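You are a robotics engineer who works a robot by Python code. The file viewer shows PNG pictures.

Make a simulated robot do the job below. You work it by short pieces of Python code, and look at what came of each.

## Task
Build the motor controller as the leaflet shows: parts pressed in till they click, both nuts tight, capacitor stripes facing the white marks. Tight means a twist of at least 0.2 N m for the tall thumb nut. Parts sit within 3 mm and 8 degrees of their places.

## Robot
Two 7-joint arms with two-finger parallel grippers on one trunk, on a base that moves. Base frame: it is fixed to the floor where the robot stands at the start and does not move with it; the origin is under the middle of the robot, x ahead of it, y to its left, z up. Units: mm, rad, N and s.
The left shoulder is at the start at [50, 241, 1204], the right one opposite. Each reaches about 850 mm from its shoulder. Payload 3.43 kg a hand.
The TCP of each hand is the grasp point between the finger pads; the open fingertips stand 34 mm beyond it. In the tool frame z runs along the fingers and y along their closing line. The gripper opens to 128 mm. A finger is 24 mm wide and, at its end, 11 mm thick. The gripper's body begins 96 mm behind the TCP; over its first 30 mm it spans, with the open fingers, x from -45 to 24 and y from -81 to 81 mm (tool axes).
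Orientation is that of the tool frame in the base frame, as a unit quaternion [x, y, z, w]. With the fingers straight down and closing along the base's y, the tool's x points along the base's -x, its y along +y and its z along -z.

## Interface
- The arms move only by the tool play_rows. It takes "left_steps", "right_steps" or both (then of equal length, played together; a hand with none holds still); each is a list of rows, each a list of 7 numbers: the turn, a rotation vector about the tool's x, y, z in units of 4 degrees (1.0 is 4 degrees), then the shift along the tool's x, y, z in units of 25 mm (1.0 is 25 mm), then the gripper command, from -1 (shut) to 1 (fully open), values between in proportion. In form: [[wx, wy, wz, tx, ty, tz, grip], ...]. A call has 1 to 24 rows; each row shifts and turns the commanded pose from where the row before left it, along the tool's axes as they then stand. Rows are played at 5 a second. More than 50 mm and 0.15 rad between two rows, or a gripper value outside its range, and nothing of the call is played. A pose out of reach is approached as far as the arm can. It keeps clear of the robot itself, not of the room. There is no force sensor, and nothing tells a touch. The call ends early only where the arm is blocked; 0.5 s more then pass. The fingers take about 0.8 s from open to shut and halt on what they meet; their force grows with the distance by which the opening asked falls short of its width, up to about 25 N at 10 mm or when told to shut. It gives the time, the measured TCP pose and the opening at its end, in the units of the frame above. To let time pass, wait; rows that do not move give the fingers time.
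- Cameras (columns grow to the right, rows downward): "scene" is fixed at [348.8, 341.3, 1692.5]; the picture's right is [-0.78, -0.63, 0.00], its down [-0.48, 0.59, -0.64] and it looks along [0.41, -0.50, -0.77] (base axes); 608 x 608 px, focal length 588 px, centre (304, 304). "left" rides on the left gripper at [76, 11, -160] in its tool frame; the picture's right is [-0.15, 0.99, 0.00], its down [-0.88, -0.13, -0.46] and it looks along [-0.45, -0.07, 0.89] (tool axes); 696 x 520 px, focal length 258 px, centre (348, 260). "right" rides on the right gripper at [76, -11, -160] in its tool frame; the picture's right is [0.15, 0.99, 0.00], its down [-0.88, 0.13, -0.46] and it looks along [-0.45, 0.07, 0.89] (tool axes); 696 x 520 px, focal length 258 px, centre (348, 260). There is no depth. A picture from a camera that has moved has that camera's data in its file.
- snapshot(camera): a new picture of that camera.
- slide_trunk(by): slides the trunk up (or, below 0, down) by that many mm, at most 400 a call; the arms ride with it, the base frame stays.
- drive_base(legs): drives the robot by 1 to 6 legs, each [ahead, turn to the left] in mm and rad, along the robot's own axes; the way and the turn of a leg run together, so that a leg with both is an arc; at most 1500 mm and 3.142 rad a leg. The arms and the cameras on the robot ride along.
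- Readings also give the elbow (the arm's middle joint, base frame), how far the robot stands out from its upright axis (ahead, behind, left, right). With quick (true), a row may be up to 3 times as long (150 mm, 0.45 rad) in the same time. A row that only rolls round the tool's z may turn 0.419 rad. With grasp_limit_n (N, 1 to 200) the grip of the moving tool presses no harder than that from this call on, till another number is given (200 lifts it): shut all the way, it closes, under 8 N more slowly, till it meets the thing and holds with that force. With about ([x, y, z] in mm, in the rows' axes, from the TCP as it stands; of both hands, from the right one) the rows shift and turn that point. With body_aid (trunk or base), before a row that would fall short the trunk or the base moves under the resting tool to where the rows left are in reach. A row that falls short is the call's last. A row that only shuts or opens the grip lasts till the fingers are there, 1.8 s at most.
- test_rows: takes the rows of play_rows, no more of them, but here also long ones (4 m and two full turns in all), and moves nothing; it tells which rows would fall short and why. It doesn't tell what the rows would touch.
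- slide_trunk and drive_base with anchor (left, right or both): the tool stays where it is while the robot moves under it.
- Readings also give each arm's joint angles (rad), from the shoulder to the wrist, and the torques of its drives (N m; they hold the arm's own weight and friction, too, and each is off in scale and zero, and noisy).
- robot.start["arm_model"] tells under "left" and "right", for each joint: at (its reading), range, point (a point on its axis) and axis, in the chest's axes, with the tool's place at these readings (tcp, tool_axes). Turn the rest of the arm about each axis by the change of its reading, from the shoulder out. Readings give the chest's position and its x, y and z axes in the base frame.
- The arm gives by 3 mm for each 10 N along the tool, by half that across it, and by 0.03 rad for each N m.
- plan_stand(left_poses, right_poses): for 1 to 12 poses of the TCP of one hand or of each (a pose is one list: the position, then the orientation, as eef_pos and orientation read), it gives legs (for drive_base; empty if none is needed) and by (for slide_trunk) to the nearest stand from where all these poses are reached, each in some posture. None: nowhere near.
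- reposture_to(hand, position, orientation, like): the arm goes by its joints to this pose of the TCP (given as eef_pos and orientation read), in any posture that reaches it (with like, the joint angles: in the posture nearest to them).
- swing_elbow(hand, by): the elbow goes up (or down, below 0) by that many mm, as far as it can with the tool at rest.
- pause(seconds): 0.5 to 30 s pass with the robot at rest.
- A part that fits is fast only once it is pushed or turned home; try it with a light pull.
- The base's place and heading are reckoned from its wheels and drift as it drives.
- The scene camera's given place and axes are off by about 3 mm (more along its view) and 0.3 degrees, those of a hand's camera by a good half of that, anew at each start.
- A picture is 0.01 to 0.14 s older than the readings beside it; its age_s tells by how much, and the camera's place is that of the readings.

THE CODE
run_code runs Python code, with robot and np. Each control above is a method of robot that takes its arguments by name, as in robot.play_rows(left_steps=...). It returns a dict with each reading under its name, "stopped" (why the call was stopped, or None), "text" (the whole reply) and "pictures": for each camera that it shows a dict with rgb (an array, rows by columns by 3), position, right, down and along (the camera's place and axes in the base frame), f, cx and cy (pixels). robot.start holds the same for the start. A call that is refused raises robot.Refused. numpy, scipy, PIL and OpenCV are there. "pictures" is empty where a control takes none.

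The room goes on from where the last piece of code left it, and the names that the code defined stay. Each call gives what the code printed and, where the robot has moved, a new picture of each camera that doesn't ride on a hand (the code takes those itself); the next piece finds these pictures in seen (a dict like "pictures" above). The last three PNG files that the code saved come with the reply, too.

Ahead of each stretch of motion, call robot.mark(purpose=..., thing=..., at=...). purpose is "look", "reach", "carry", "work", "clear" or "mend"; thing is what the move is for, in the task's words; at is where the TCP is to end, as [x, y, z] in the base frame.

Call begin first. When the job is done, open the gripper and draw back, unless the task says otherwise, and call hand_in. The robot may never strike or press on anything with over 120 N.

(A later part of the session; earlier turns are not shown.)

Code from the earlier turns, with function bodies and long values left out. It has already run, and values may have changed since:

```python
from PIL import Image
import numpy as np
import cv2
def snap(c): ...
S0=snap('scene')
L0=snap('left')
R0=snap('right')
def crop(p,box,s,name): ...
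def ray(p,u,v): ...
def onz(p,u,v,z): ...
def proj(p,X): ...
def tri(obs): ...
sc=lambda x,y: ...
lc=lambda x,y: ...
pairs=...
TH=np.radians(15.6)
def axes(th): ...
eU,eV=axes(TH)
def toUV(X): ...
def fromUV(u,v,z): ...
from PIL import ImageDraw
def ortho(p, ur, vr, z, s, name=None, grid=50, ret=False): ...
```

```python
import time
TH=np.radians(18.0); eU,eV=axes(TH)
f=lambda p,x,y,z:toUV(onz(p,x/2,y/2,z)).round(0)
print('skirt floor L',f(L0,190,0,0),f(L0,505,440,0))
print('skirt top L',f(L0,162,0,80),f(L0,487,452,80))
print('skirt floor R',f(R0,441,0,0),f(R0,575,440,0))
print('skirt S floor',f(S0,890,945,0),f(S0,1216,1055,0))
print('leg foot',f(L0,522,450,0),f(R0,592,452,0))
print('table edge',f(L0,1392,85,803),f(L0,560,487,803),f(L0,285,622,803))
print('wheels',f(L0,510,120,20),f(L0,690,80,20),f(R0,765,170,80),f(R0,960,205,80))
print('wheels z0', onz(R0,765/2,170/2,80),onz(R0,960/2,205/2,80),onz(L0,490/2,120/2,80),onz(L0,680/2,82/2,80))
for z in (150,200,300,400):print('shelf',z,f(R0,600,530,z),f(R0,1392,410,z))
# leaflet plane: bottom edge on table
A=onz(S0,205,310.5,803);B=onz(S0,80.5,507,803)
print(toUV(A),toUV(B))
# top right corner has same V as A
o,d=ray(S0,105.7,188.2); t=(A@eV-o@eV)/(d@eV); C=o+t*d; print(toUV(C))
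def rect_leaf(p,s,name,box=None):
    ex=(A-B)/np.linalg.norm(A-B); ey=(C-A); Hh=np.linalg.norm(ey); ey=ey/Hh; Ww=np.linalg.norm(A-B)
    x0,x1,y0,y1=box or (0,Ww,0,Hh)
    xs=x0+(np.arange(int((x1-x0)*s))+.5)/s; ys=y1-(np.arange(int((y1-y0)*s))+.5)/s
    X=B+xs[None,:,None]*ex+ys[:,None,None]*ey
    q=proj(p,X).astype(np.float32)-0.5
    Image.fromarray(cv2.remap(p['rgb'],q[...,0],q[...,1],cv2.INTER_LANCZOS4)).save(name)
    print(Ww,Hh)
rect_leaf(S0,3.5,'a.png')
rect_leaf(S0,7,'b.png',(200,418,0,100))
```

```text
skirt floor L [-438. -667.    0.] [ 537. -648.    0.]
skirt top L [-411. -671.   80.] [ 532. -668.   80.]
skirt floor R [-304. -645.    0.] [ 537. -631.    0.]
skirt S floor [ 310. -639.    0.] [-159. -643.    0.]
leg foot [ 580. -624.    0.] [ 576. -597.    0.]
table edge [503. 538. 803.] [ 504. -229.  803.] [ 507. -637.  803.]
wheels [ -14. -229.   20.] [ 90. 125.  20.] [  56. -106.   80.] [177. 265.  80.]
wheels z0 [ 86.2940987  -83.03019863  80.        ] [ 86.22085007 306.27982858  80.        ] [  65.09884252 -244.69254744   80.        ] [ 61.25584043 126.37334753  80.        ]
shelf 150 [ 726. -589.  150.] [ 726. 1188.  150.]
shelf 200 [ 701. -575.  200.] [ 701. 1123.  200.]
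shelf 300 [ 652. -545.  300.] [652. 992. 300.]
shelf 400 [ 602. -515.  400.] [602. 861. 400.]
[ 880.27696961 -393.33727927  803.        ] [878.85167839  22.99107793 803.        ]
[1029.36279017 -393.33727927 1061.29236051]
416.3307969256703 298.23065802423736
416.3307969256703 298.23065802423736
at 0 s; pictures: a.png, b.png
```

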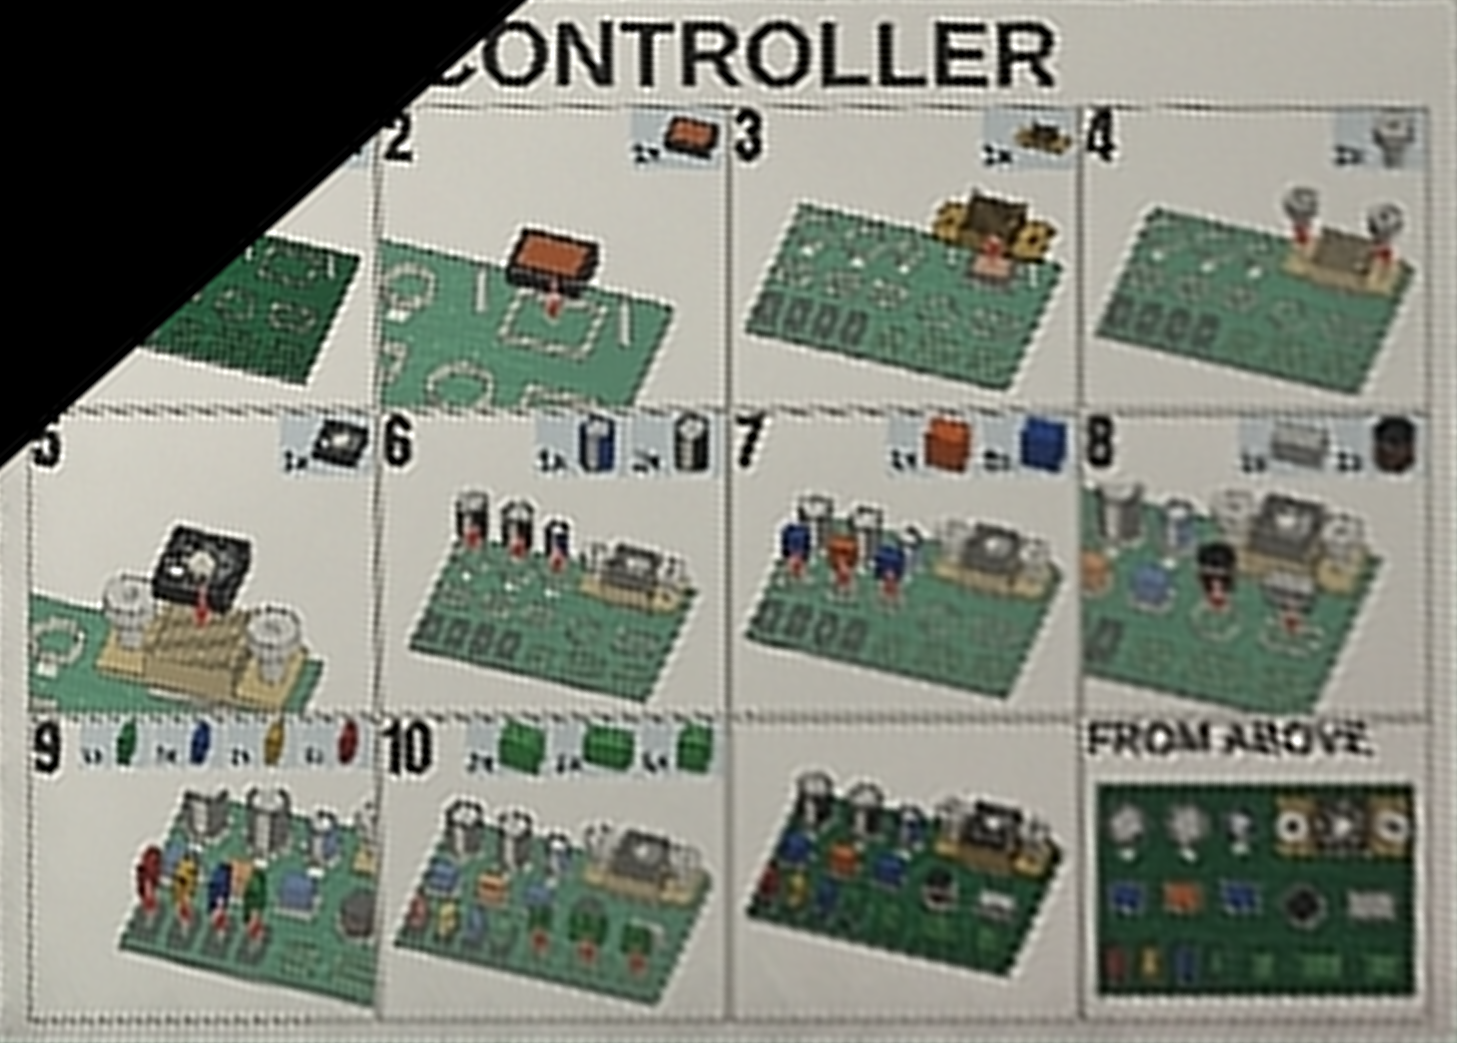

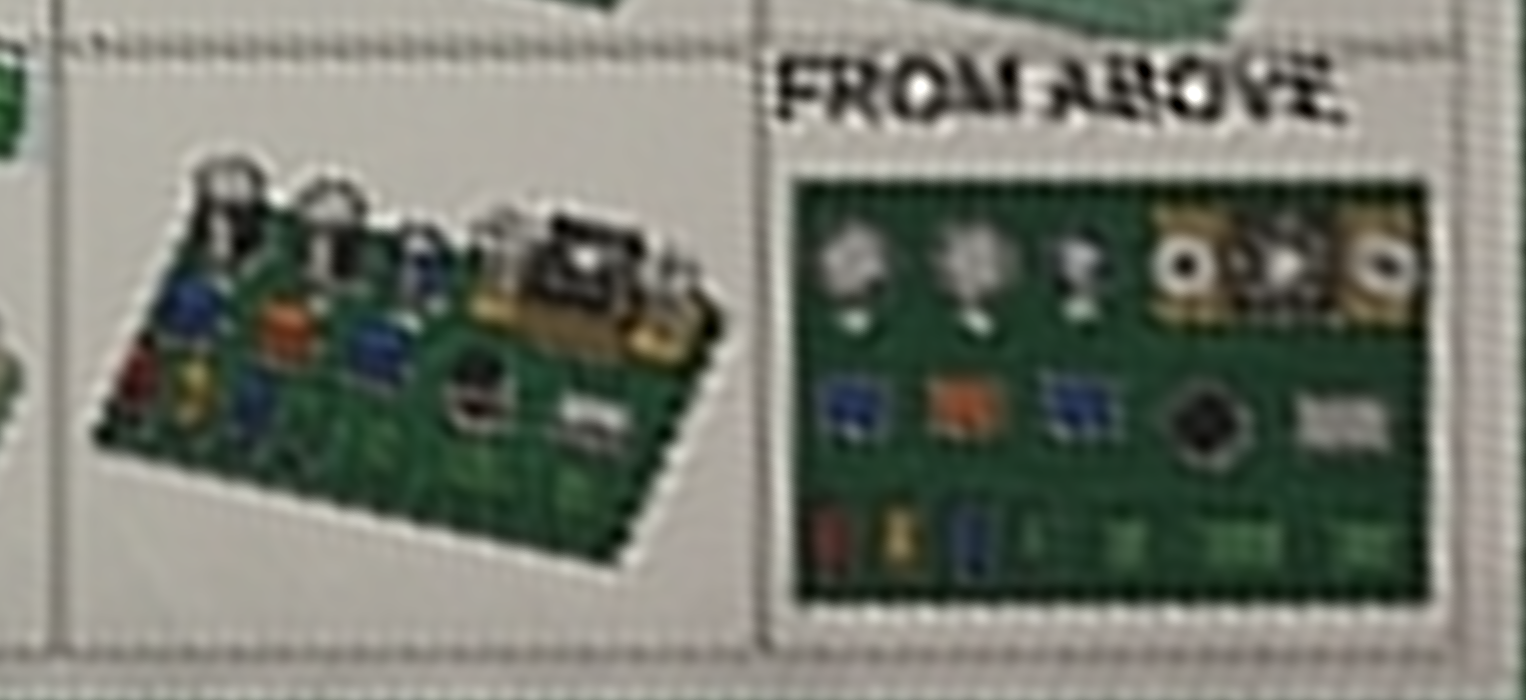

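```python
from scipy.spatial.transform import Rotation as Rot
def Rdown(psi_deg):
    # fingers down; psi relative to the table; 0 = camera on robot side, closing along V
    return Rot.from_euler('z',TH+np.radians(psi_deg))*Rot.from_quat([0,1,0,0])
b=lambda x,y:(170+x/6,235+y/6)
guess={'chip':((1100,450),812),'sink':((503,240),835),'nutA':((808,240),838),'nutB':((809,414),838),'fan':((657,812),816),
'capA':((377,463),847),'capB':((961,256),847),'capC':((678,372),835),'relO':((1156,278),827),'relB1':((1279,313),827),'relB2':((1004,590),827),
'ind':((293,655),828),'can':((471,718),816),'fB':((1180,688),826),'fR':((1143,778),826),'fG':((1107,875),826),'fY':((1068,972),826),
't2':((697,225),822),'t3':((669,603),822),'t4':((830,858),822)}
G={}
for k,(px,z) in guess.items():
    X=onz(S0,*b(*px),z);G[k]=toUV(X);print(k,G[k].round(0),X.round(0))
poses=[list(fromUV(*G[k][:2],850))+list(Rdown(-90).as_quat()) for k in ['sink','capA','relB1','fY','nutA']]+[list(fromUV(677,0,870))+list(Rdown(-90).as_quat()),list(fromUV(570,-194,870))+list(Rdown(-90).as_quat())]
r=robot.plan_stand(right_poses=poses);print(r['text'])
ortho(S0,(500,880),(-620,-240),815,3.5,'a.png')
```

```text
chip [ 608. -492.  812.] [ 730. -280.  812.]
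sink [ 816. -488.  835.] [ 927. -212.  835.]
nutA [ 721. -521.  838.] [ 847. -273.  838.]
nutB [ 694. -452.  838.] [ 799. -215.  838.]
fan [ 687. -309.  816.] [749. -82. 816.]
capA [ 808. -378.  847.] [ 886. -110.  847.]
capB [ 669. -525.  847.] [ 798. -293.  847.]
capC [ 740. -455.  835.] [ 844. -204.  835.]
relO [ 611. -556.  827.] [ 753. -340.  827.]
relB1 [ 569. -556.  827.] [ 713. -353.  827.]
relB2 [ 616. -416.  827.] [ 714. -205.  827.]
ind [ 808. -315.  828.] [866. -50. 828.]
can [ 752. -320.  816.] [815. -72. 816.]
fB [ 554. -401.  826.] [ 651. -210.  826.]
fR [ 555. -366.  826.] [ 641. -176.  826.]
fG [ 554. -330.  826.] [ 629. -142.  826.]
fY [ 555. -295.  826.] [ 619. -109.  826.]
t2 [ 763. -528.  822.] [ 889. -266.  822.]
t3 [ 711. -378.  822.] [ 793. -140.  822.]
t4 [ 632. -309.  822.] [697. -99. 822.]
legs: [[300.0, 0.0], [0.0, 0.262]]
by: -100.0
at 0 s; pictures: scene, a.png
```

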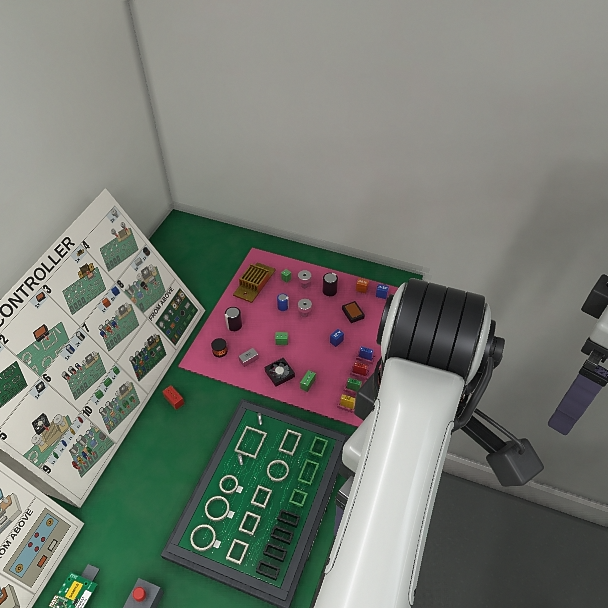

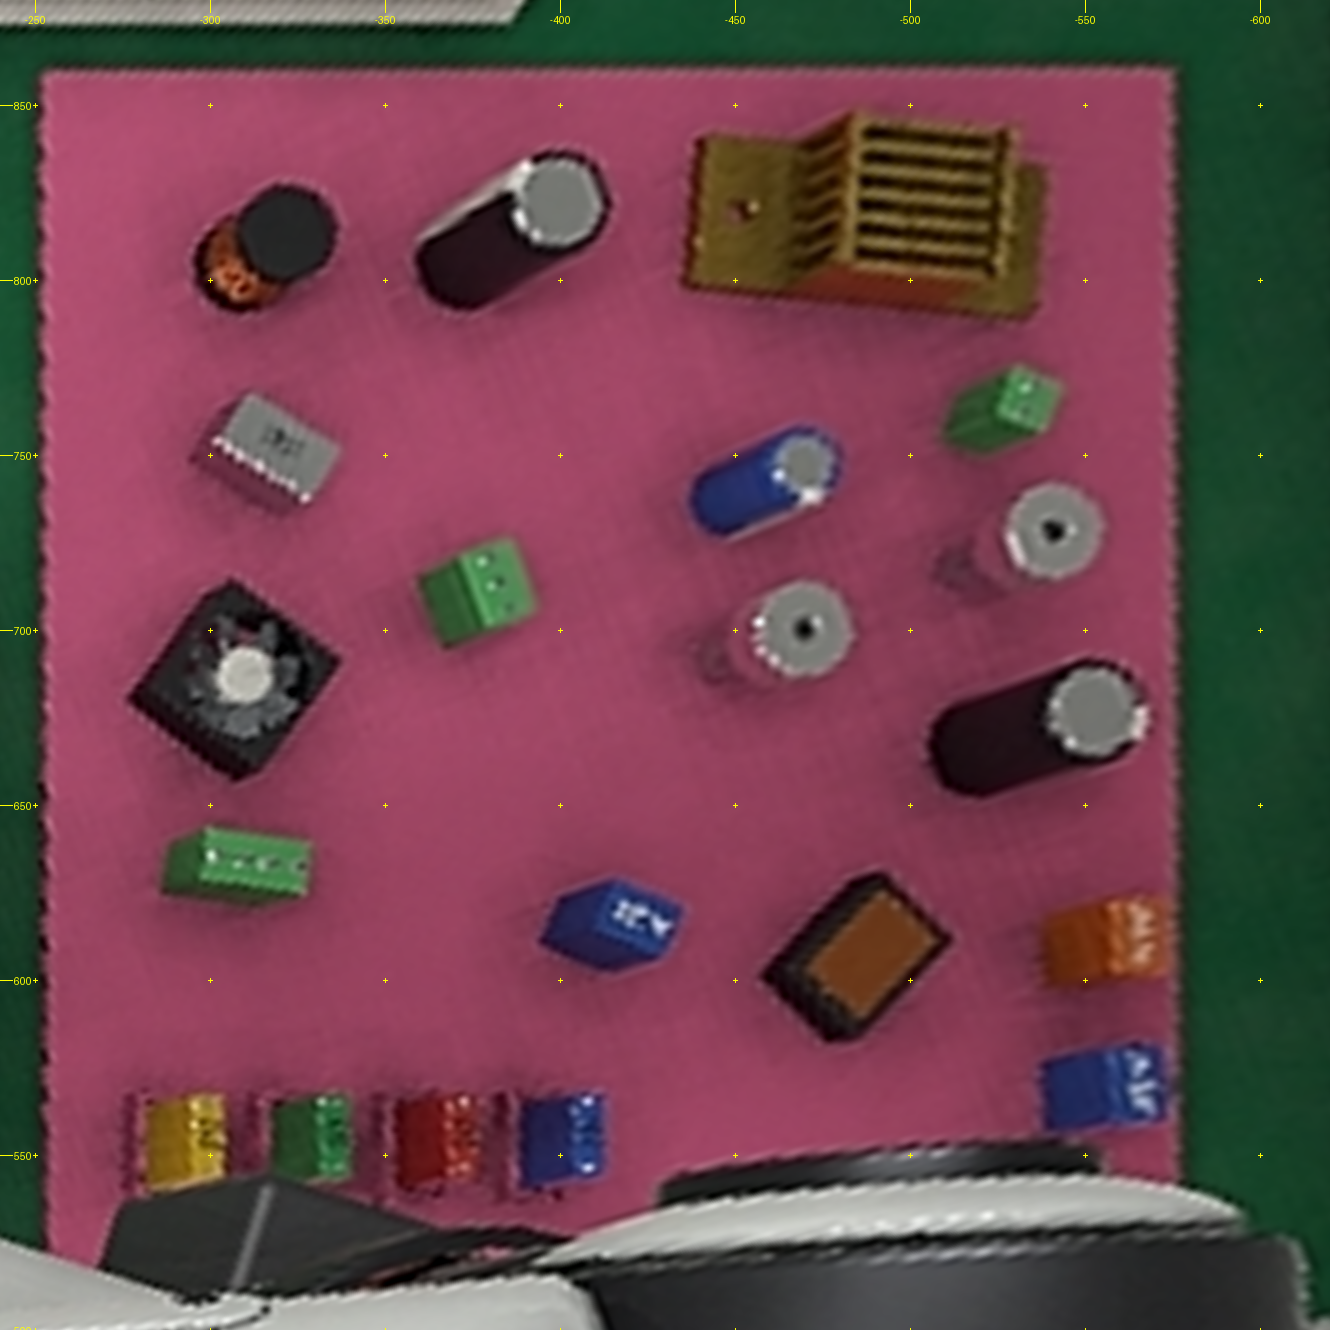

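```python
robot.mark(purpose='reach',thing='power chip',at=[730,-280,845])
r=robot.drive_base(legs=[[50,0],[150,0.663]])
print(r['text'])
last=r
R1=snap('right');L1=snap('left');S1=snap('scene')
def save2(p,name,s=2):
    im=Image.fromarray(p['rgb']);im.resize((int(im.width*s),int(im.height*s)),Image.BICUBIC).save(name)
save2(R1,'a.png');save2(L1,'b.png')
```

```text
time_s: 3.0
left_eef_pos: [460.3, 396.2, 1153.9]
left_orientation: [-0.326, 0.945, -0.001, 0.001]
left_grip_width: 128.2
left_joint angles: [1.937, 0.496, -1.45, 1.655, -1.215, 1.826, -1.915]
left_joint torques: [18.27, -0.29, 4.21, -0.13, 0.17, -0.06, 0.01]
left_elbow: [206.8, 534.9, 1309.0]
right_eef_pos: [558.1, 106.9, 1100.2]
right_orientation: [-0.325, 0.946, 0.001, 0.0]
right_grip_width: 127.9
right_joint angles: [1.627, 0.824, -1.134, 2.204, -1.241, 1.925, -1.691]
right_joint torques: [13.26, -0.64, 5.65, -1.61, 0.04, -0.14, -0.05]
right_elbow: [684.4, -144.1, 1224.3]
trunk travel left (down, up): [-375.0, 26.0]
robot x, y, heading: [187.5, 50.5, 0.663]
stands out: [473.0, 280.0, 433.0, 524.0]
chest position: [189.3, 48.9, 1202.7]
chest axes: [[0.7878, 0.6159, -0.0001], [-0.6159, 0.7878, -0.0001], [0.0, 0.0002, 1.0]]
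at 3 s; pictures: scene, a.png, b.png
```

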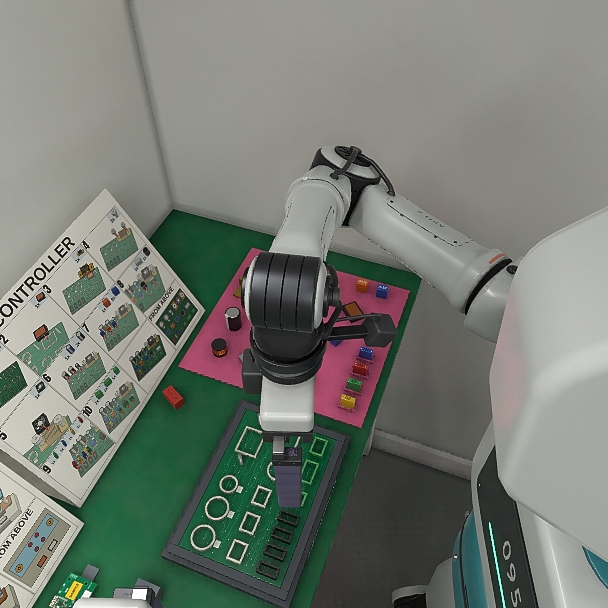

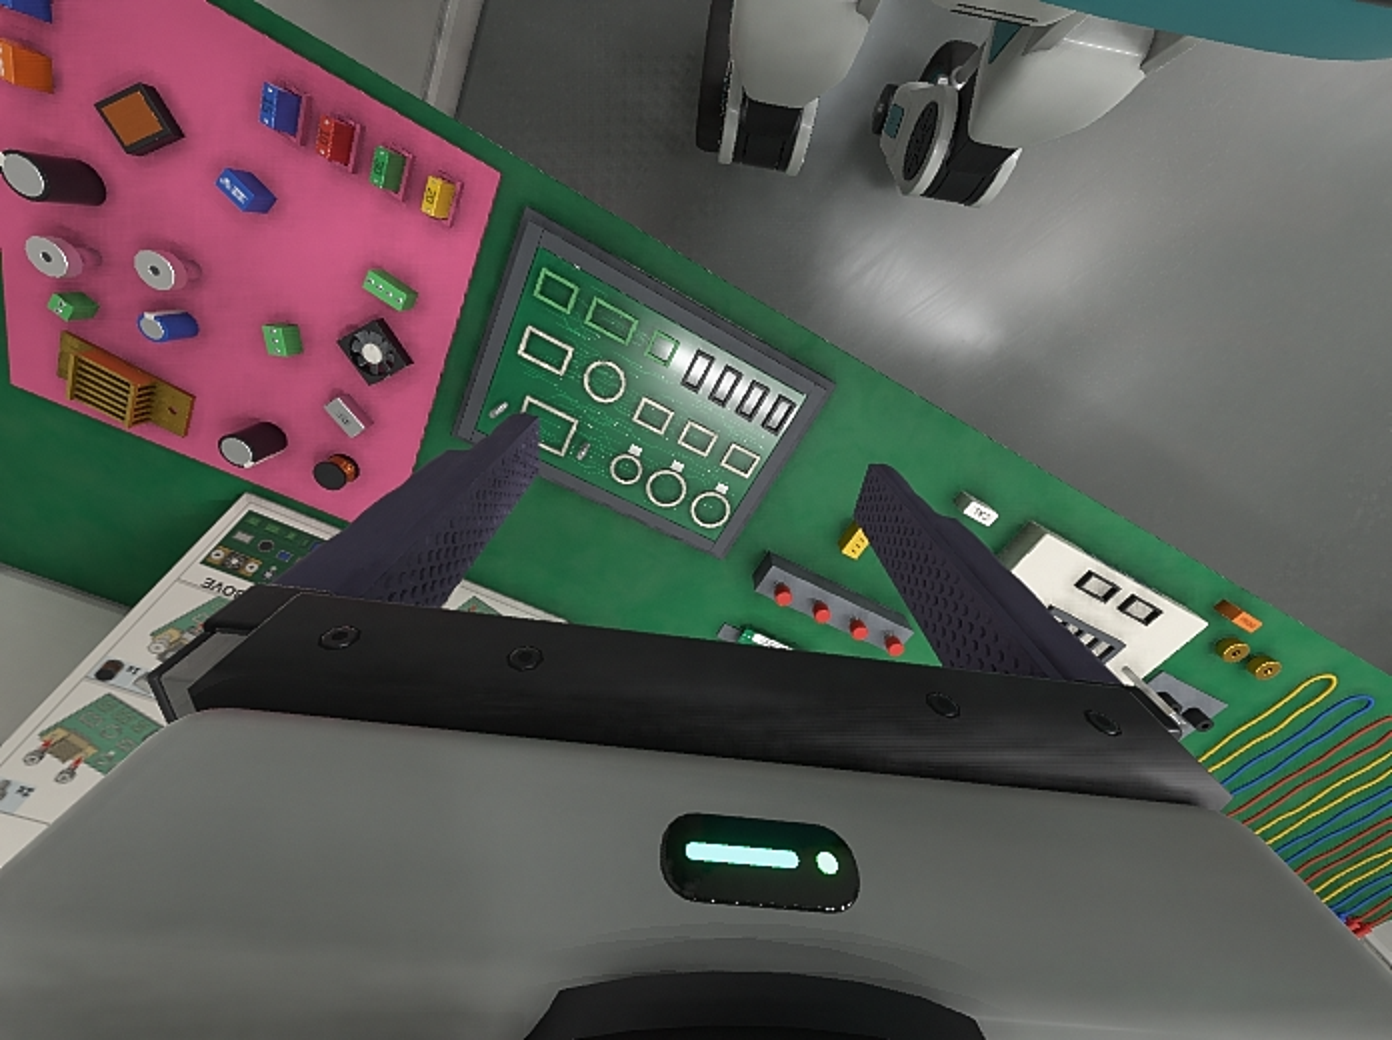

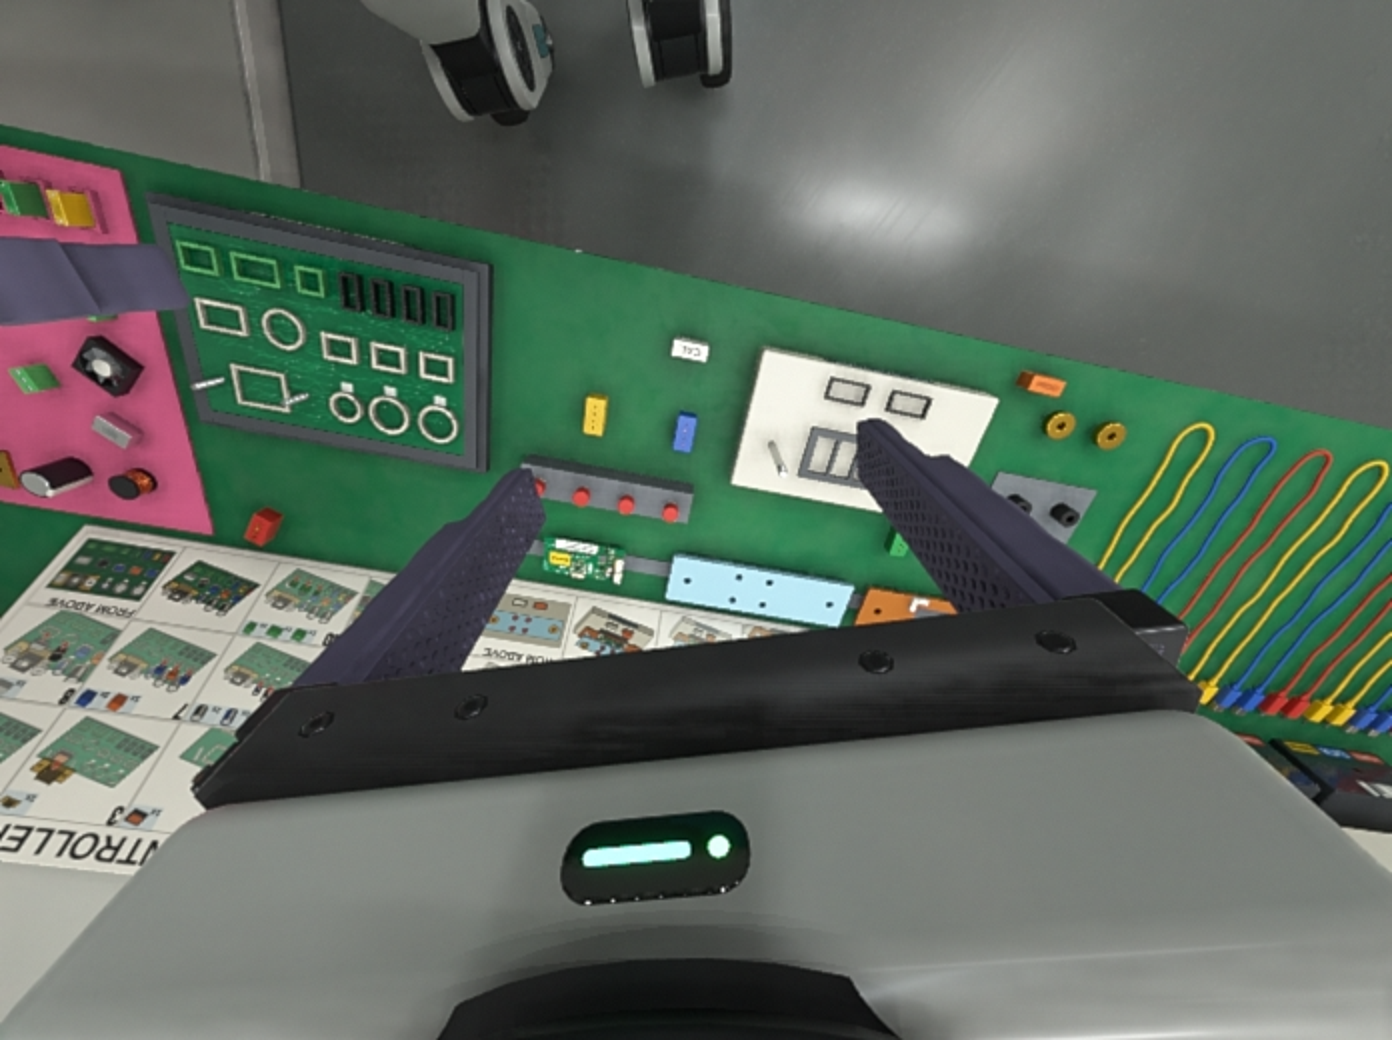

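```python
print(last['right_eef_pos'],last['right_orientation'],R1['position'],R1['right'])
crop(R1,(0,0,260,260),5.5,'a.png')
crop(R1,(220,95,425,285),7,'b.png')
crop(L1,(60,85,260,245),7,'c.png')
```

```text
[558.1, 106.9, 1100.2] [-0.325, 0.946, 0.001, 0.0] [ 504.1   50.9 1257.4] [-0.7258  0.6878 -0.    ]
at 3 s; pictures: a.png, b.png, c.png
```

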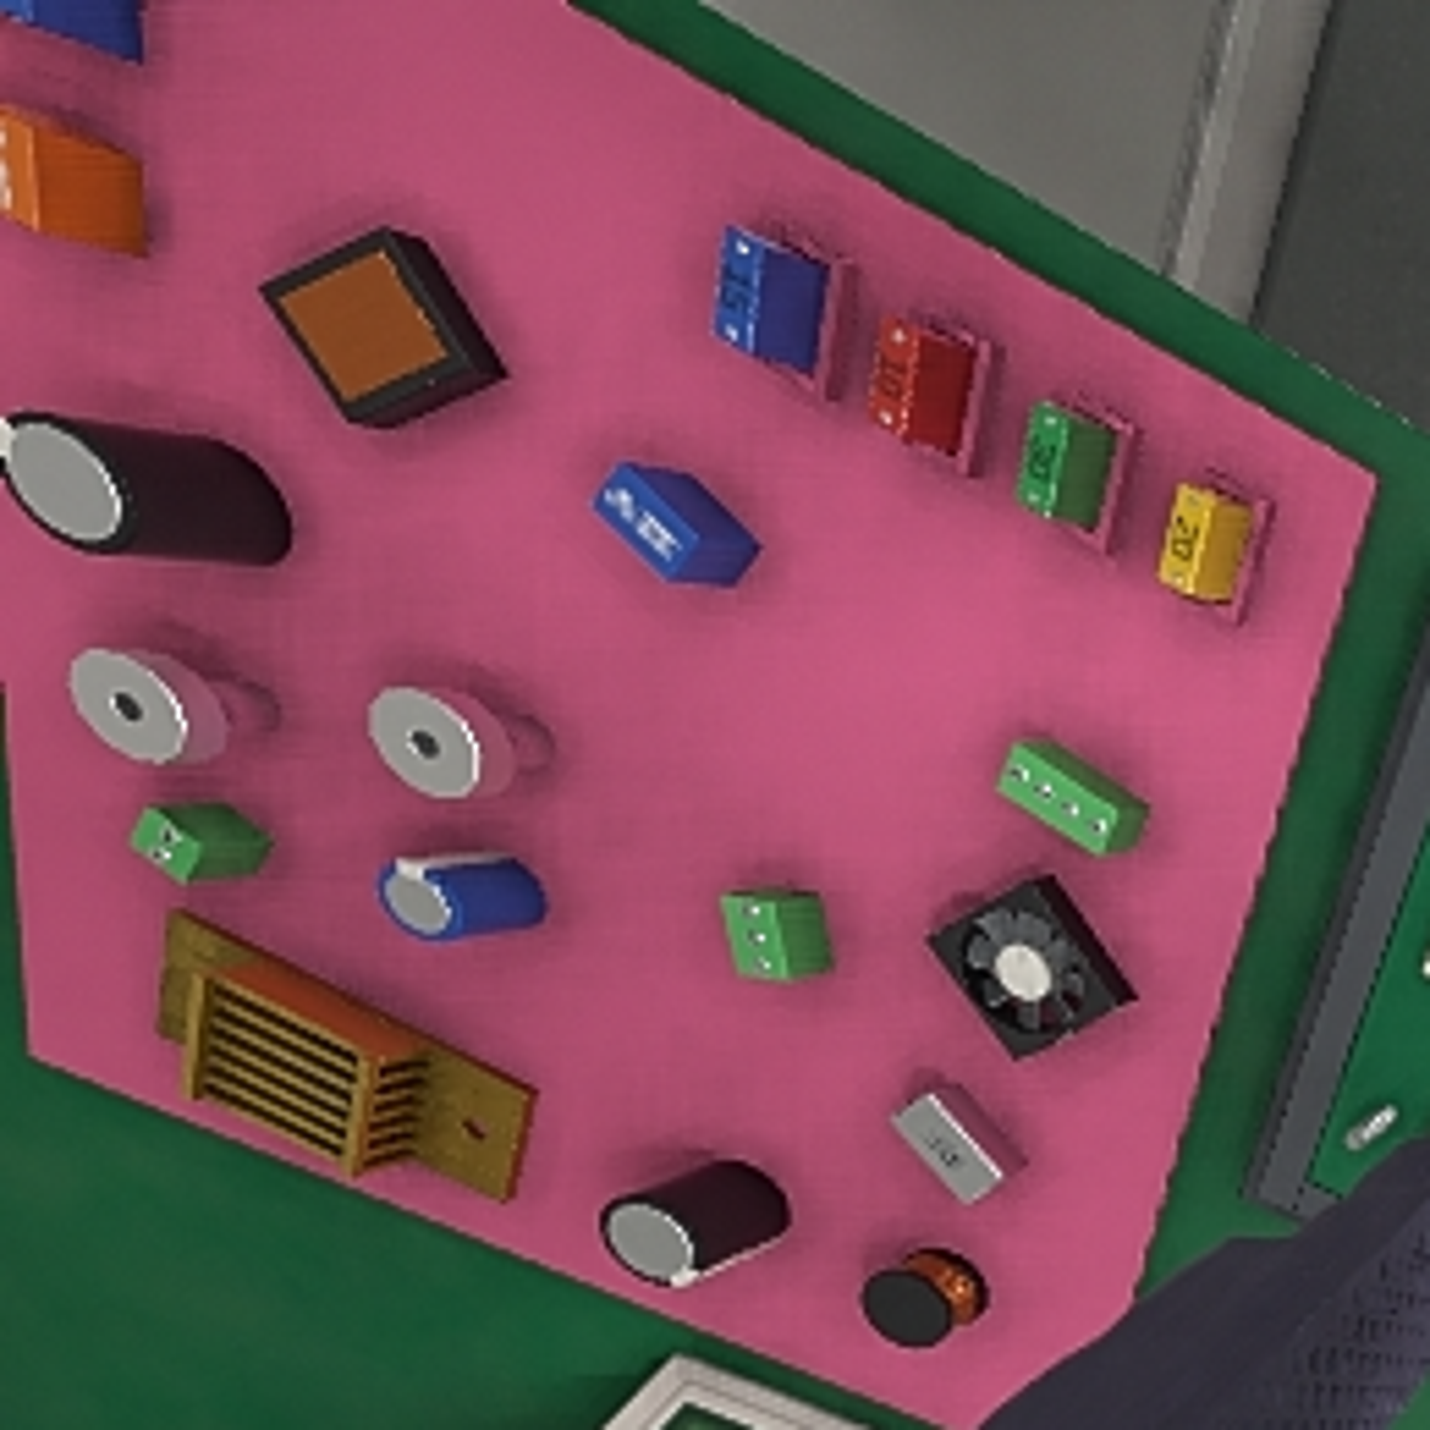

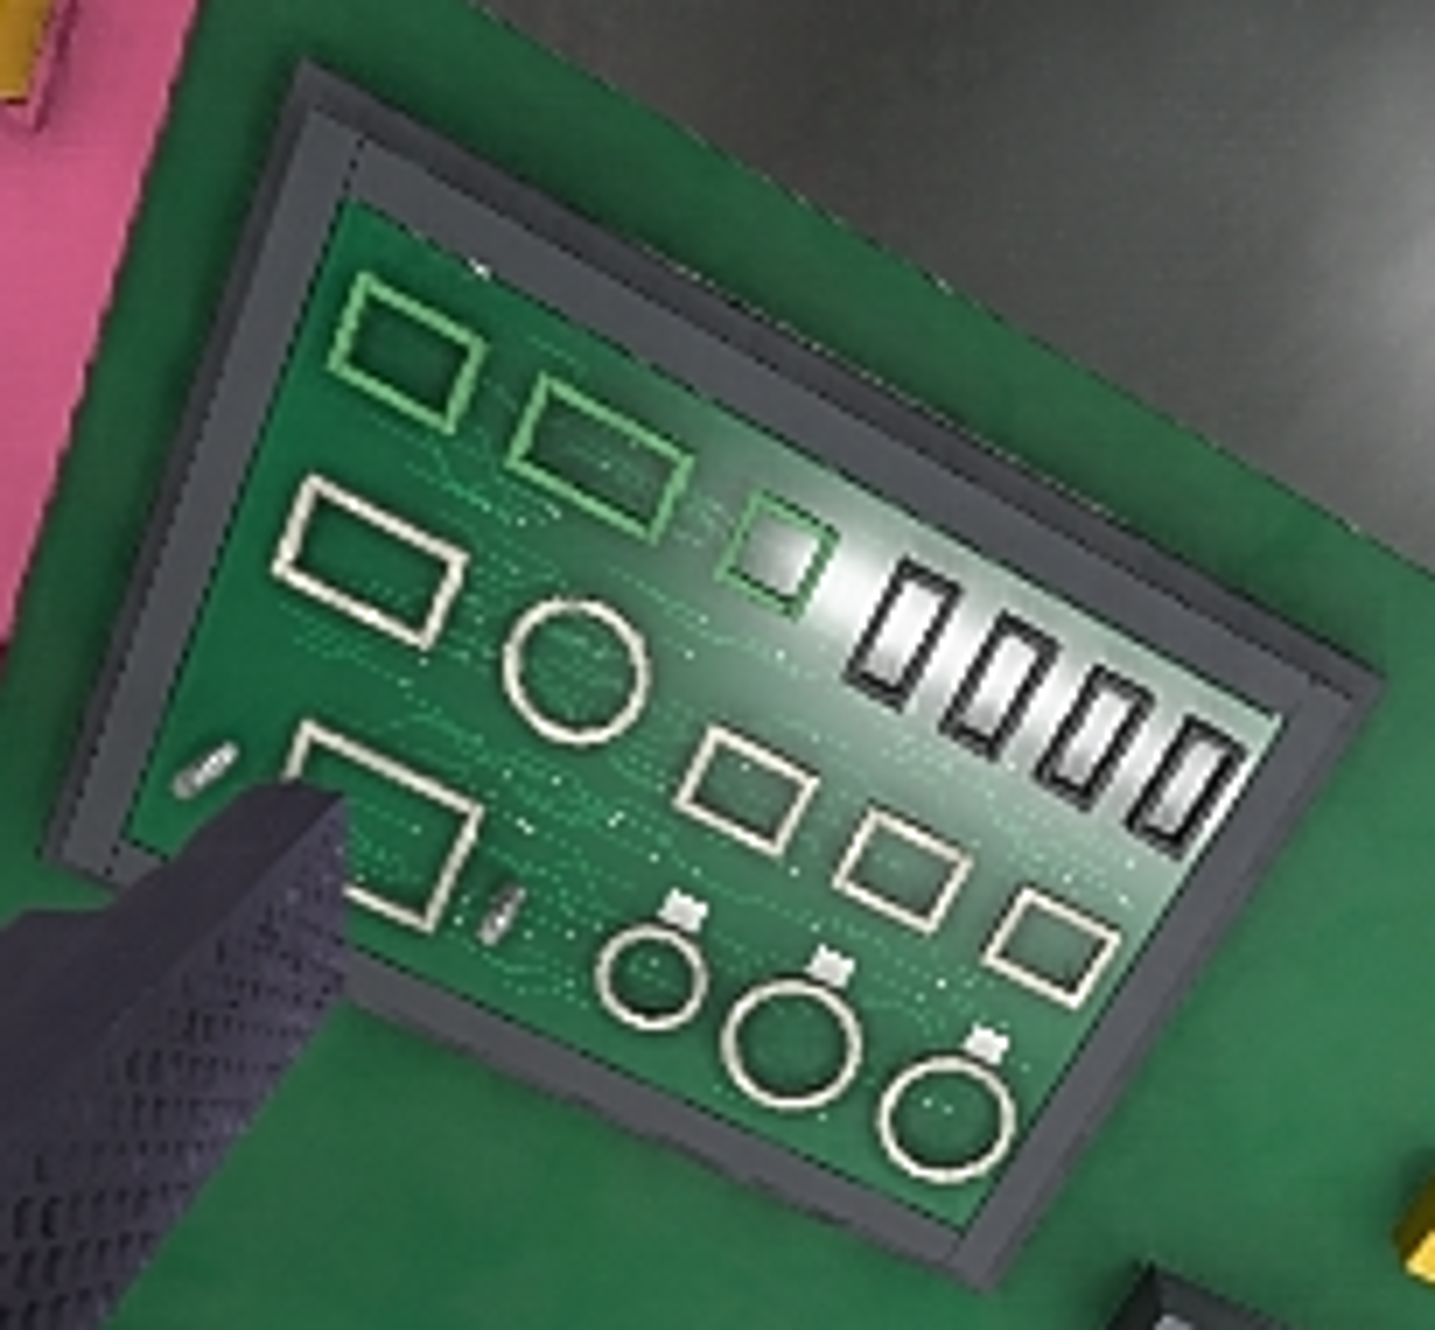

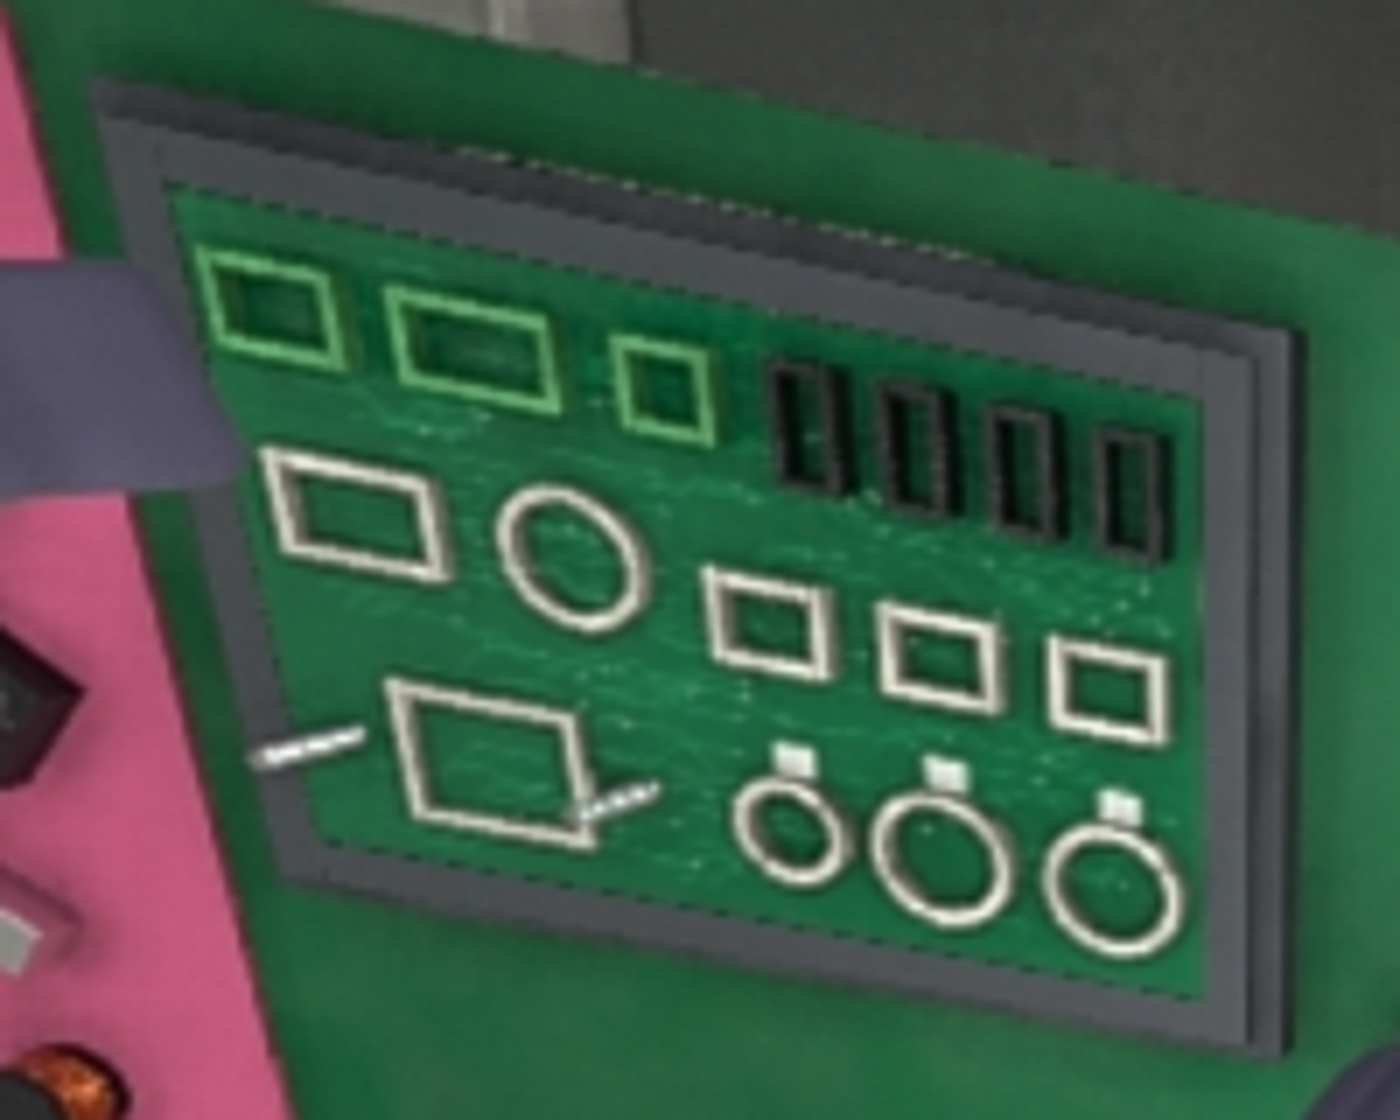

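```python
r1=lambda x,y:(220+x/7,95+y/7); l1=lambda x,y:(60+x/7,85+y/7); r1m=lambda x,y:(x/5.5,y/5.5)
p2={'cap1':((946,1118),(1111,889)),'cap2':((791,1044),(941,858)),'cap3':((651,976),(789,832)),'ind':((576,670),(568,558)),
'mark1':((987,1044),(1120,807)),'mark2':((831,964),(946,773)),'mark3':((684,908),(795,760)),
'rel1':((1052,947),(1107,690)),'rel2':((902,870),(936,657)),'rel3':((745,791),(765,624)),'xtal':((370,564),(353,515)),
't2':((778,555),(663,390)),'t4':((599,459),(471,351)),'t3':((406,353),(270,309))}
for k,(a,c) in p2.items():
    X,e=tri([(R1,*r1(*a)),(L1,*l1(*c))]); X0,_=tri([(S0,*sc(*pairs[k][0])),(L0,*lc(*pairs[k][1]))])
    print(k,toUV(X).round(1),e,toUV(X0).round(1), toUV(onz(S0,*sc(*pairs[k][0]),X[2])).round(1))
m={'chip':(360,324),'nutA':(128,707),'nutB':(425,743),'fan':(1023,972),'capA':(648,1240),'capB':(65,482),'capC':(417,899),'relB2':(642,520),'ind':(909,1305),'can':(946,1148),'fB':(737,289),'fR':(893,376),'fG':(1042,459),'fY':(1185,540),'t2':(165,843),'t3':(753,935),'t4':(1057,798)}
for k,a in m.items():
    X,e=tri([(R1,*r1m(*a)),(S0,*b(*guess[k][0]))]);print(k,toUV(X).round(1),e)
X,e=tri([(R1,*r1m(1378,478)),(S1,360,427)]);print('mat corner',toUV(X).round(1),e)
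X,e=tri([(R1,*r1m(1378,478)),(L1,60.5,85.5)]);print('mat corner',toUV(X).round(1),e)
X,e=tri([(R1,*r1m(30,1054)),(S0,*b(496,73))]);print('mat corner',toUV(X).round(1),e)
```

```text
cap1 [675.2   4.2 828.8] [array([-0.7,  1.3]), array([ 0.2, -1.4])] [677.7  -0.  824.3] [675.2   2.8 828.8]
cap2 [676.1 -41.4 828.1] [array([-0.7,  1.3]), array([ 0.2, -1.4])] [678.6 -46.4 823.1] [676.1 -43.1 828.1]
cap3 [676.7 -81.4 827.9] [array([-0.8,  1.5]), array([ 0.2, -1.6])] [678.1 -86.1 824.6] [676.3 -83.1 827.9]
ind [ 615.  -129.5  828. ] [array([-0.8,  1.6]), array([ 0. , -1.7])] [ 616.2 -134.2  823.5] [ 614.3 -130.   828. ]
mark1 [653.4   4.5 823.3] [array([-0.7,  1.3]), array([ 0.2, -1.4])] [ 6.559e+02 -2.000e-01  8.192e+02] [653.8   2.4 823.3]
mark2 [653.7 -41.7 822.4] [array([-0.7,  1.4]), array([ 0.2, -1.5])] [656.1 -46.6 818.7] [653.9 -43.5 822.4]
mark3 [658.3 -81.5 822.2] [array([-0.8,  1.5]), array([ 0.2, -1.6])] [660.5 -86.4 819. ] [658.6 -83.1 822.2]
rel1 [620.5   4.2 829. ] [array([-0.7,  1.4]), array([ 0.1, -1.5])] [ 6.237e+02 -4.000e-01  8.229e+02] [621.1   2.8 829. ]
rel2 [620.8 -38.8 829.4] [array([-0.8,  1.5]), array([ 0.1, -1.6])] [624.4 -43.9 821.3] [621.5 -39.7 829.4]
rel3 [621.6 -81.7 828.8] [array([-0.7,  1.4]), array([ 0.1, -1.5])] [623.1 -86.3 824.6] [621.  -82.5 828.8]
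xtal [ 615.4 -180.8  828.1] [array([-0.7,  1.6]), array([-0. , -1.6])] [ 616.  -185.2  825.3] [ 614.7 -181.4  828.1]
t2 [568.9 -99.4 830.3] [array([-0.9,  1.8]), array([-0.1, -1.9])] [ 571.1 -105.4  823.1] [ 568.8 -100.6  830.3]
t4 [ 569.5 -143.7  830.2] [array([-0.8,  1.8]), array([-0.2, -1.9])] [ 570.8 -148.8  824.5] [ 568.8 -143.5  830.2]
t3 [ 569.8 -189.4  829.8] [array([-0.7,  1.9]), array([-0.2, -1.9])] [ 569.7 -193.9  827.2] [ 568.7 -190.1  829.8]
chip [ 608.3 -493.5  810.3] [array([0.3, 0.3]), array([ 0.1, -0.1])]
nutA [ 720.8 -521.   838. ] [array([-0.3, -0.2]), array([-0.2,  0.2])]
nutB [ 694.5 -454.   834.8] [array([-0.1, -0.1]), array([-0.1,  0.1])]
fan [ 686.2 -308.1  816.9] [array([-0.3,  0.1]), array([0.1, 0.3])]
capA [ 808.7 -378.3  845.5] [array([-0.5, -0. ]), array([-0.1,  0.4])]
capB [ 671.5 -533.7  837.1] [array([0.1, 0. ]), array([-0.,  0.])]
capC [ 740.7 -456.3  832.6] [array([-0.6, -0.2]), array([-0.2,  0.4])]
relB2 [ 616.8 -420.5  819.5] [array([-0.7, -0.2]), array([-0.1,  0.5])]
ind [ 808.3 -314.6  825.1] [array([-1. ,  0.2]), array([0. , 0.9])]
can [ 749.4 -315.1  822.6] [array([-0.6,  0.1]), array([0. , 0.6])]
fB [ 551.4 -389.   842.7] [array([-0.1,  0.6]), array([0.3, 0.2])]
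fR [ 550.5 -349.6  850.1] [array([-0.2,  0.9]), array([0.6, 0.2])]
fG [ 550.8 -317.6  845.5] [array([-0.2,  0.8]), array([0.5, 0.2])]
fY [ 550.2 -280.4  851. ] [array([-0.3,  0.9]), array([0.6, 0.3])]
t2 [ 762.2 -525.1  825.3] [array([-0.2, -0.1]), array([-0.1,  0.1])]
t3 [ 711.6 -378.4  820.6] [array([-0.2, -0. ]), array([-0. ,  0.2])]
t4 [ 630.7 -306.5  825.2] [array([-0.4,  0.2]), array([0.2, 0.4])]
mat corner [ 517.8 -254.5  815.7] [array([-0.1,  1.5]), array([1.1, 0.2])]
mat corner [ 519.2 -259.   803.4] [array([-0.5,  1.8]), array([-0.5, -1.8])]
mat corner [ 863.2 -580.8  808.6] [array([-1.1, -0.4]), array([-0.4,  0.5])]
at 3 s; pictures: none, as the robot has not moved
```

```python
from scipy.spatial.transform import Slerp
from scipy.optimize import least_squares
import pickle
np.set_printoptions(suppress=True,linewidth=160)
# nominal camera mount, from several pictures' data
def camR(p): 
    M=np.stack([p['right'],p['down'],p['along']],1);U_,_,Vt=np.linalg.svd(M);return U_@Vt
Rs=[];ts=[]
for p,rd in ((R0,robot.start),(R1,last)):
    Rt=Rot.from_quat(rd['right_orientation']).as_matrix()
    Rs.append(Rt.T@camR(p));ts.append(Rt.T@(p['position']-np.array(rd['right_eef_pos'])))
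    print(Rs[-1].T.round(4),ts[-1].round(2))
def psi_of(R):
    x=R.as_matrix()[:,0]; return np.degrees(np.arctan2(-x@eV,-x@eU))
def state(r=None):
    r=r or last
    return np.array(r['right_eef_pos'],float),Rot.from_quat(r['right_orientation'])
def rows_from(p0,R0_,poses,grips):
    rows=[]
    for (p,R),g in zip(poses,grips):
        w=(R0_.inv()*R).as_rotvec();t=R0_.inv().apply(p-p0)
        rows.append([*(w/np.radians(4)),*(t/25),float(np.clip(g,-1,1))]);p0,R0_=p,R
    return [[float(x) for x in r] for r in rows]
gcmd=lambda w: w/64-1
p,R=state()
n=12
poses=[(p+(fromUV(608,-492,910)-p)*(i+1)/n,Rdown(20-62.6*(i+1)/n)) for i in range(n)]
r=robot.test_rows(right_steps=rows_from(p,R,poses,[0]*n));print(r)
```

```text
[[ 0.1466  0.9892 -0.0018]
 [-0.8803  0.1296 -0.4564]
 [-0.4513  0.0685  0.8898]] [  76.6  -12.9 -158.6]
[[ 0.1499  0.9887  0.0018]
 [-0.88    0.1342 -0.4556]
 [-0.4507  0.0667  0.8902]] [  76.91  -10.69 -157.27]
{'stopped': None, 'text': 'every row is in reach', 'every row is in reach': '', 'pictures': {}}
at 3 s; pictures: scene
```

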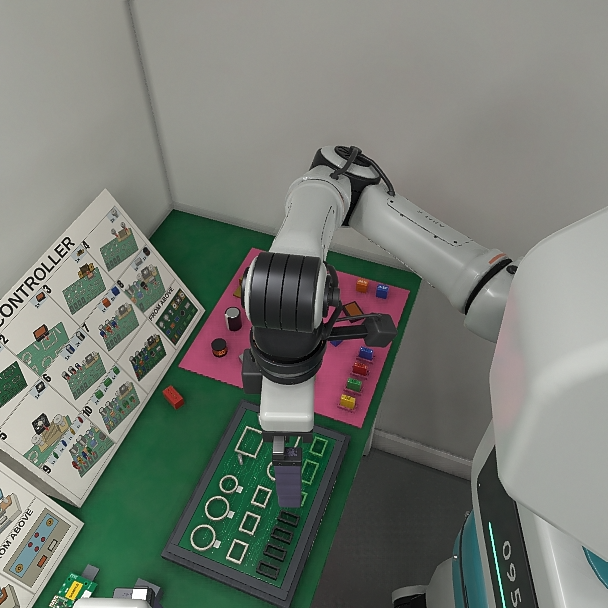

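```python
VIEWS=[]
CMD={'uv':None,'psi':None,'w':128}
def view(tag):
    rr=robot.snapshot(camera='right');p=rr['pictures']['right']
    p['tag']=tag;p['tcp']=np.array(last['right_eef_pos']);p['quat']=np.array(last['right_orientation']);p['w']=last['right_grip_width'];p['q']=np.array(last['right_joint angles']);p['cmd']=dict(CMD);p['tau']=np.array(last['right_joint torques']);p['chest']=np.array(last['chest position'])
    VIEWS.append(p);return p
def show(r=None):
    r=r or last
    p,R=state(r);zt=R.as_matrix()[:,2]
    print('t',r['time_s'],'tcp',toUV(p).round(1),'psi %.2f'%psi_of(R),'tilt',np.degrees([zt@eU,zt@eV]).round(2),'w',r['right_grip_width'],'elbow',toUV(np.array(r['right_elbow'])).round(0),'chest z',r['chest position'][2],'stop',r['stopped'])
    print('   q',r['right_joint angles'],'tau',r['right_joint torques'])
def play(path,**kw):
    # path: list of (u,v,z,psi,w), relative to my tracked command
    global last
    p0=fromUV(*CMD['uv']);Rr=Rdown(CMD['psi'])
    poses=[(fromUV(*x[:3]),Rdown(x[3])) for x in path]
    rows=rows_from(p0,Rr,poses,[gcmd(x[4]) for x in path])
    if kw.pop('test',False): return robot.test_rows(right_steps=rows)['text']
    for i in range(0,len(rows),24):
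        last=robot.play_rows(right_steps=rows[i:i+24],**kw)
        j=min(i+24,len(rows))-1
        CMD.update(uv=np.array(path[j][:3],float),psi=path[j][3],w=path[j][4])
        if last['stopped']: print('STOPPED',last['text']);break
    show();return last
def cur(): return np.array([*CMD['uv'],CMD['psi'],CMD['w']],float)
def timed(curve,vmax=42,wmax=8.2,acc=0.4,nmin=1):
    # curve: dense Nx5; retime with eased ends under per-row limits
    d=np.maximum(np.linalg.norm(np.diff(curve[:,:3],axis=0),axis=1)/vmax,np.abs(np.diff(curve[:,3]))/wmax)+1e-9
    s=np.r_[0,np.cumsum(d)];L=s[-1]
    n=max(nmin,1)
    while True:
        k=np.arange(n)+0.5
        v=np.minimum(1,np.minimum(acc*(k+0.5),acc*0.75*(n-k+0.2)))
        if v.sum()>=L: break
        n+=1
    ss=np.cumsum(v)/v.sum()*L
    return [np.array([np.interp(x,s,curve[:,j]) for j in range(5)]) for x in ss]
def line(b,a=None,N=60):
    a=cur() if a is None else np.array(a,float);b=np.array(b,float)
    return a+(b-a)*np.linspace(0,1,N)[:,None]
p,R=state();CMD.update(uv=toUV(p),psi=psi_of(R),w=128)
print(cur())
robot.mark(purpose='reach',thing='power chip',at=[730,-280,845])
path=timed(line([590,-240,1000,-8,80]))
print(np.round(path,1))
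play(path)
v=view('way1');save2(v,'a.png')
print(last['text'])
```

```text
[ 563.81855844  -70.79444297 1100.2          19.92046697  128.        ]
[[ 566.   -85.1 1091.7   17.6  123.9]
 [ 570.5 -113.7 1074.8   12.8  115.8]
 [ 576.  -149.5 1053.6    6.9  105.7]
 [ 581.5 -185.3 1032.4    1.    95.5]
 [ 586.  -214.2 1015.3   -3.7   87.3]
 [ 588.8 -232.5 1004.4   -6.8   82.1]
 [ 590.  -240.  1000.    -8.    80. ]]
t 5.1 tcp [ 590.8 -240.1  998.7] psi -7.79 tilt [0. 0.] w 85.2 elbow [ 452. -506. 1209.] chest z 1205.7 stop None
   q [1.429, 1.567, -1.311, 2.367, -1.485, 1.655, -1.852] tau [5.29, 1.35, 4.7, -0.99, 0.01, -0.33, -0.08]
time_s: 5.1
left_eef_pos: [460.3, 396.3, 1154.0]
left_orientation: [-0.326, 0.945, -0.001, 0.001]
left_grip_width: 128.2
left_joint angles: [1.934, 0.497, -1.452, 1.658, -1.218, 1.822, -1.915]
left_joint torques: [18.41, -0.71, 4.23, -0.19, 0.17, -0.07, 0.0]
left_elbow: [205.2, 531.7, 1308.2]
right_eef_pos: [636.1, -45.8, 998.7]
right_orientation: [-0.089, 0.996, 0.0, 0.0]
right_grip_width: 85.2
right_joint angles: [1.429, 1.567, -1.311, 2.367, -1.485, 1.655, -1.852]
right_joint torques: [5.29, 1.35, 4.7, -0.99, 0.01, -0.33, -0.08]
right_elbow: [586.2, -341.2, 1209.4]
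right joints allow a turn about the tool's z of: [4.712, -1.047]
trunk travel left (down, up): [-375.0, 26.0]
robot x, y, heading: [187.7, 50.6, 0.663]
stands out: [473.0, 280.0, 434.0, 614.0]
chest position: [190.8, 49.7, 1205.7]
chest axes: [[0.7876, 0.6161, 0.0], [-0.6161, 0.7876, 0.0], [0.0, 0.0, 1.0]]
at 5 s; pictures: scene, a.png
```

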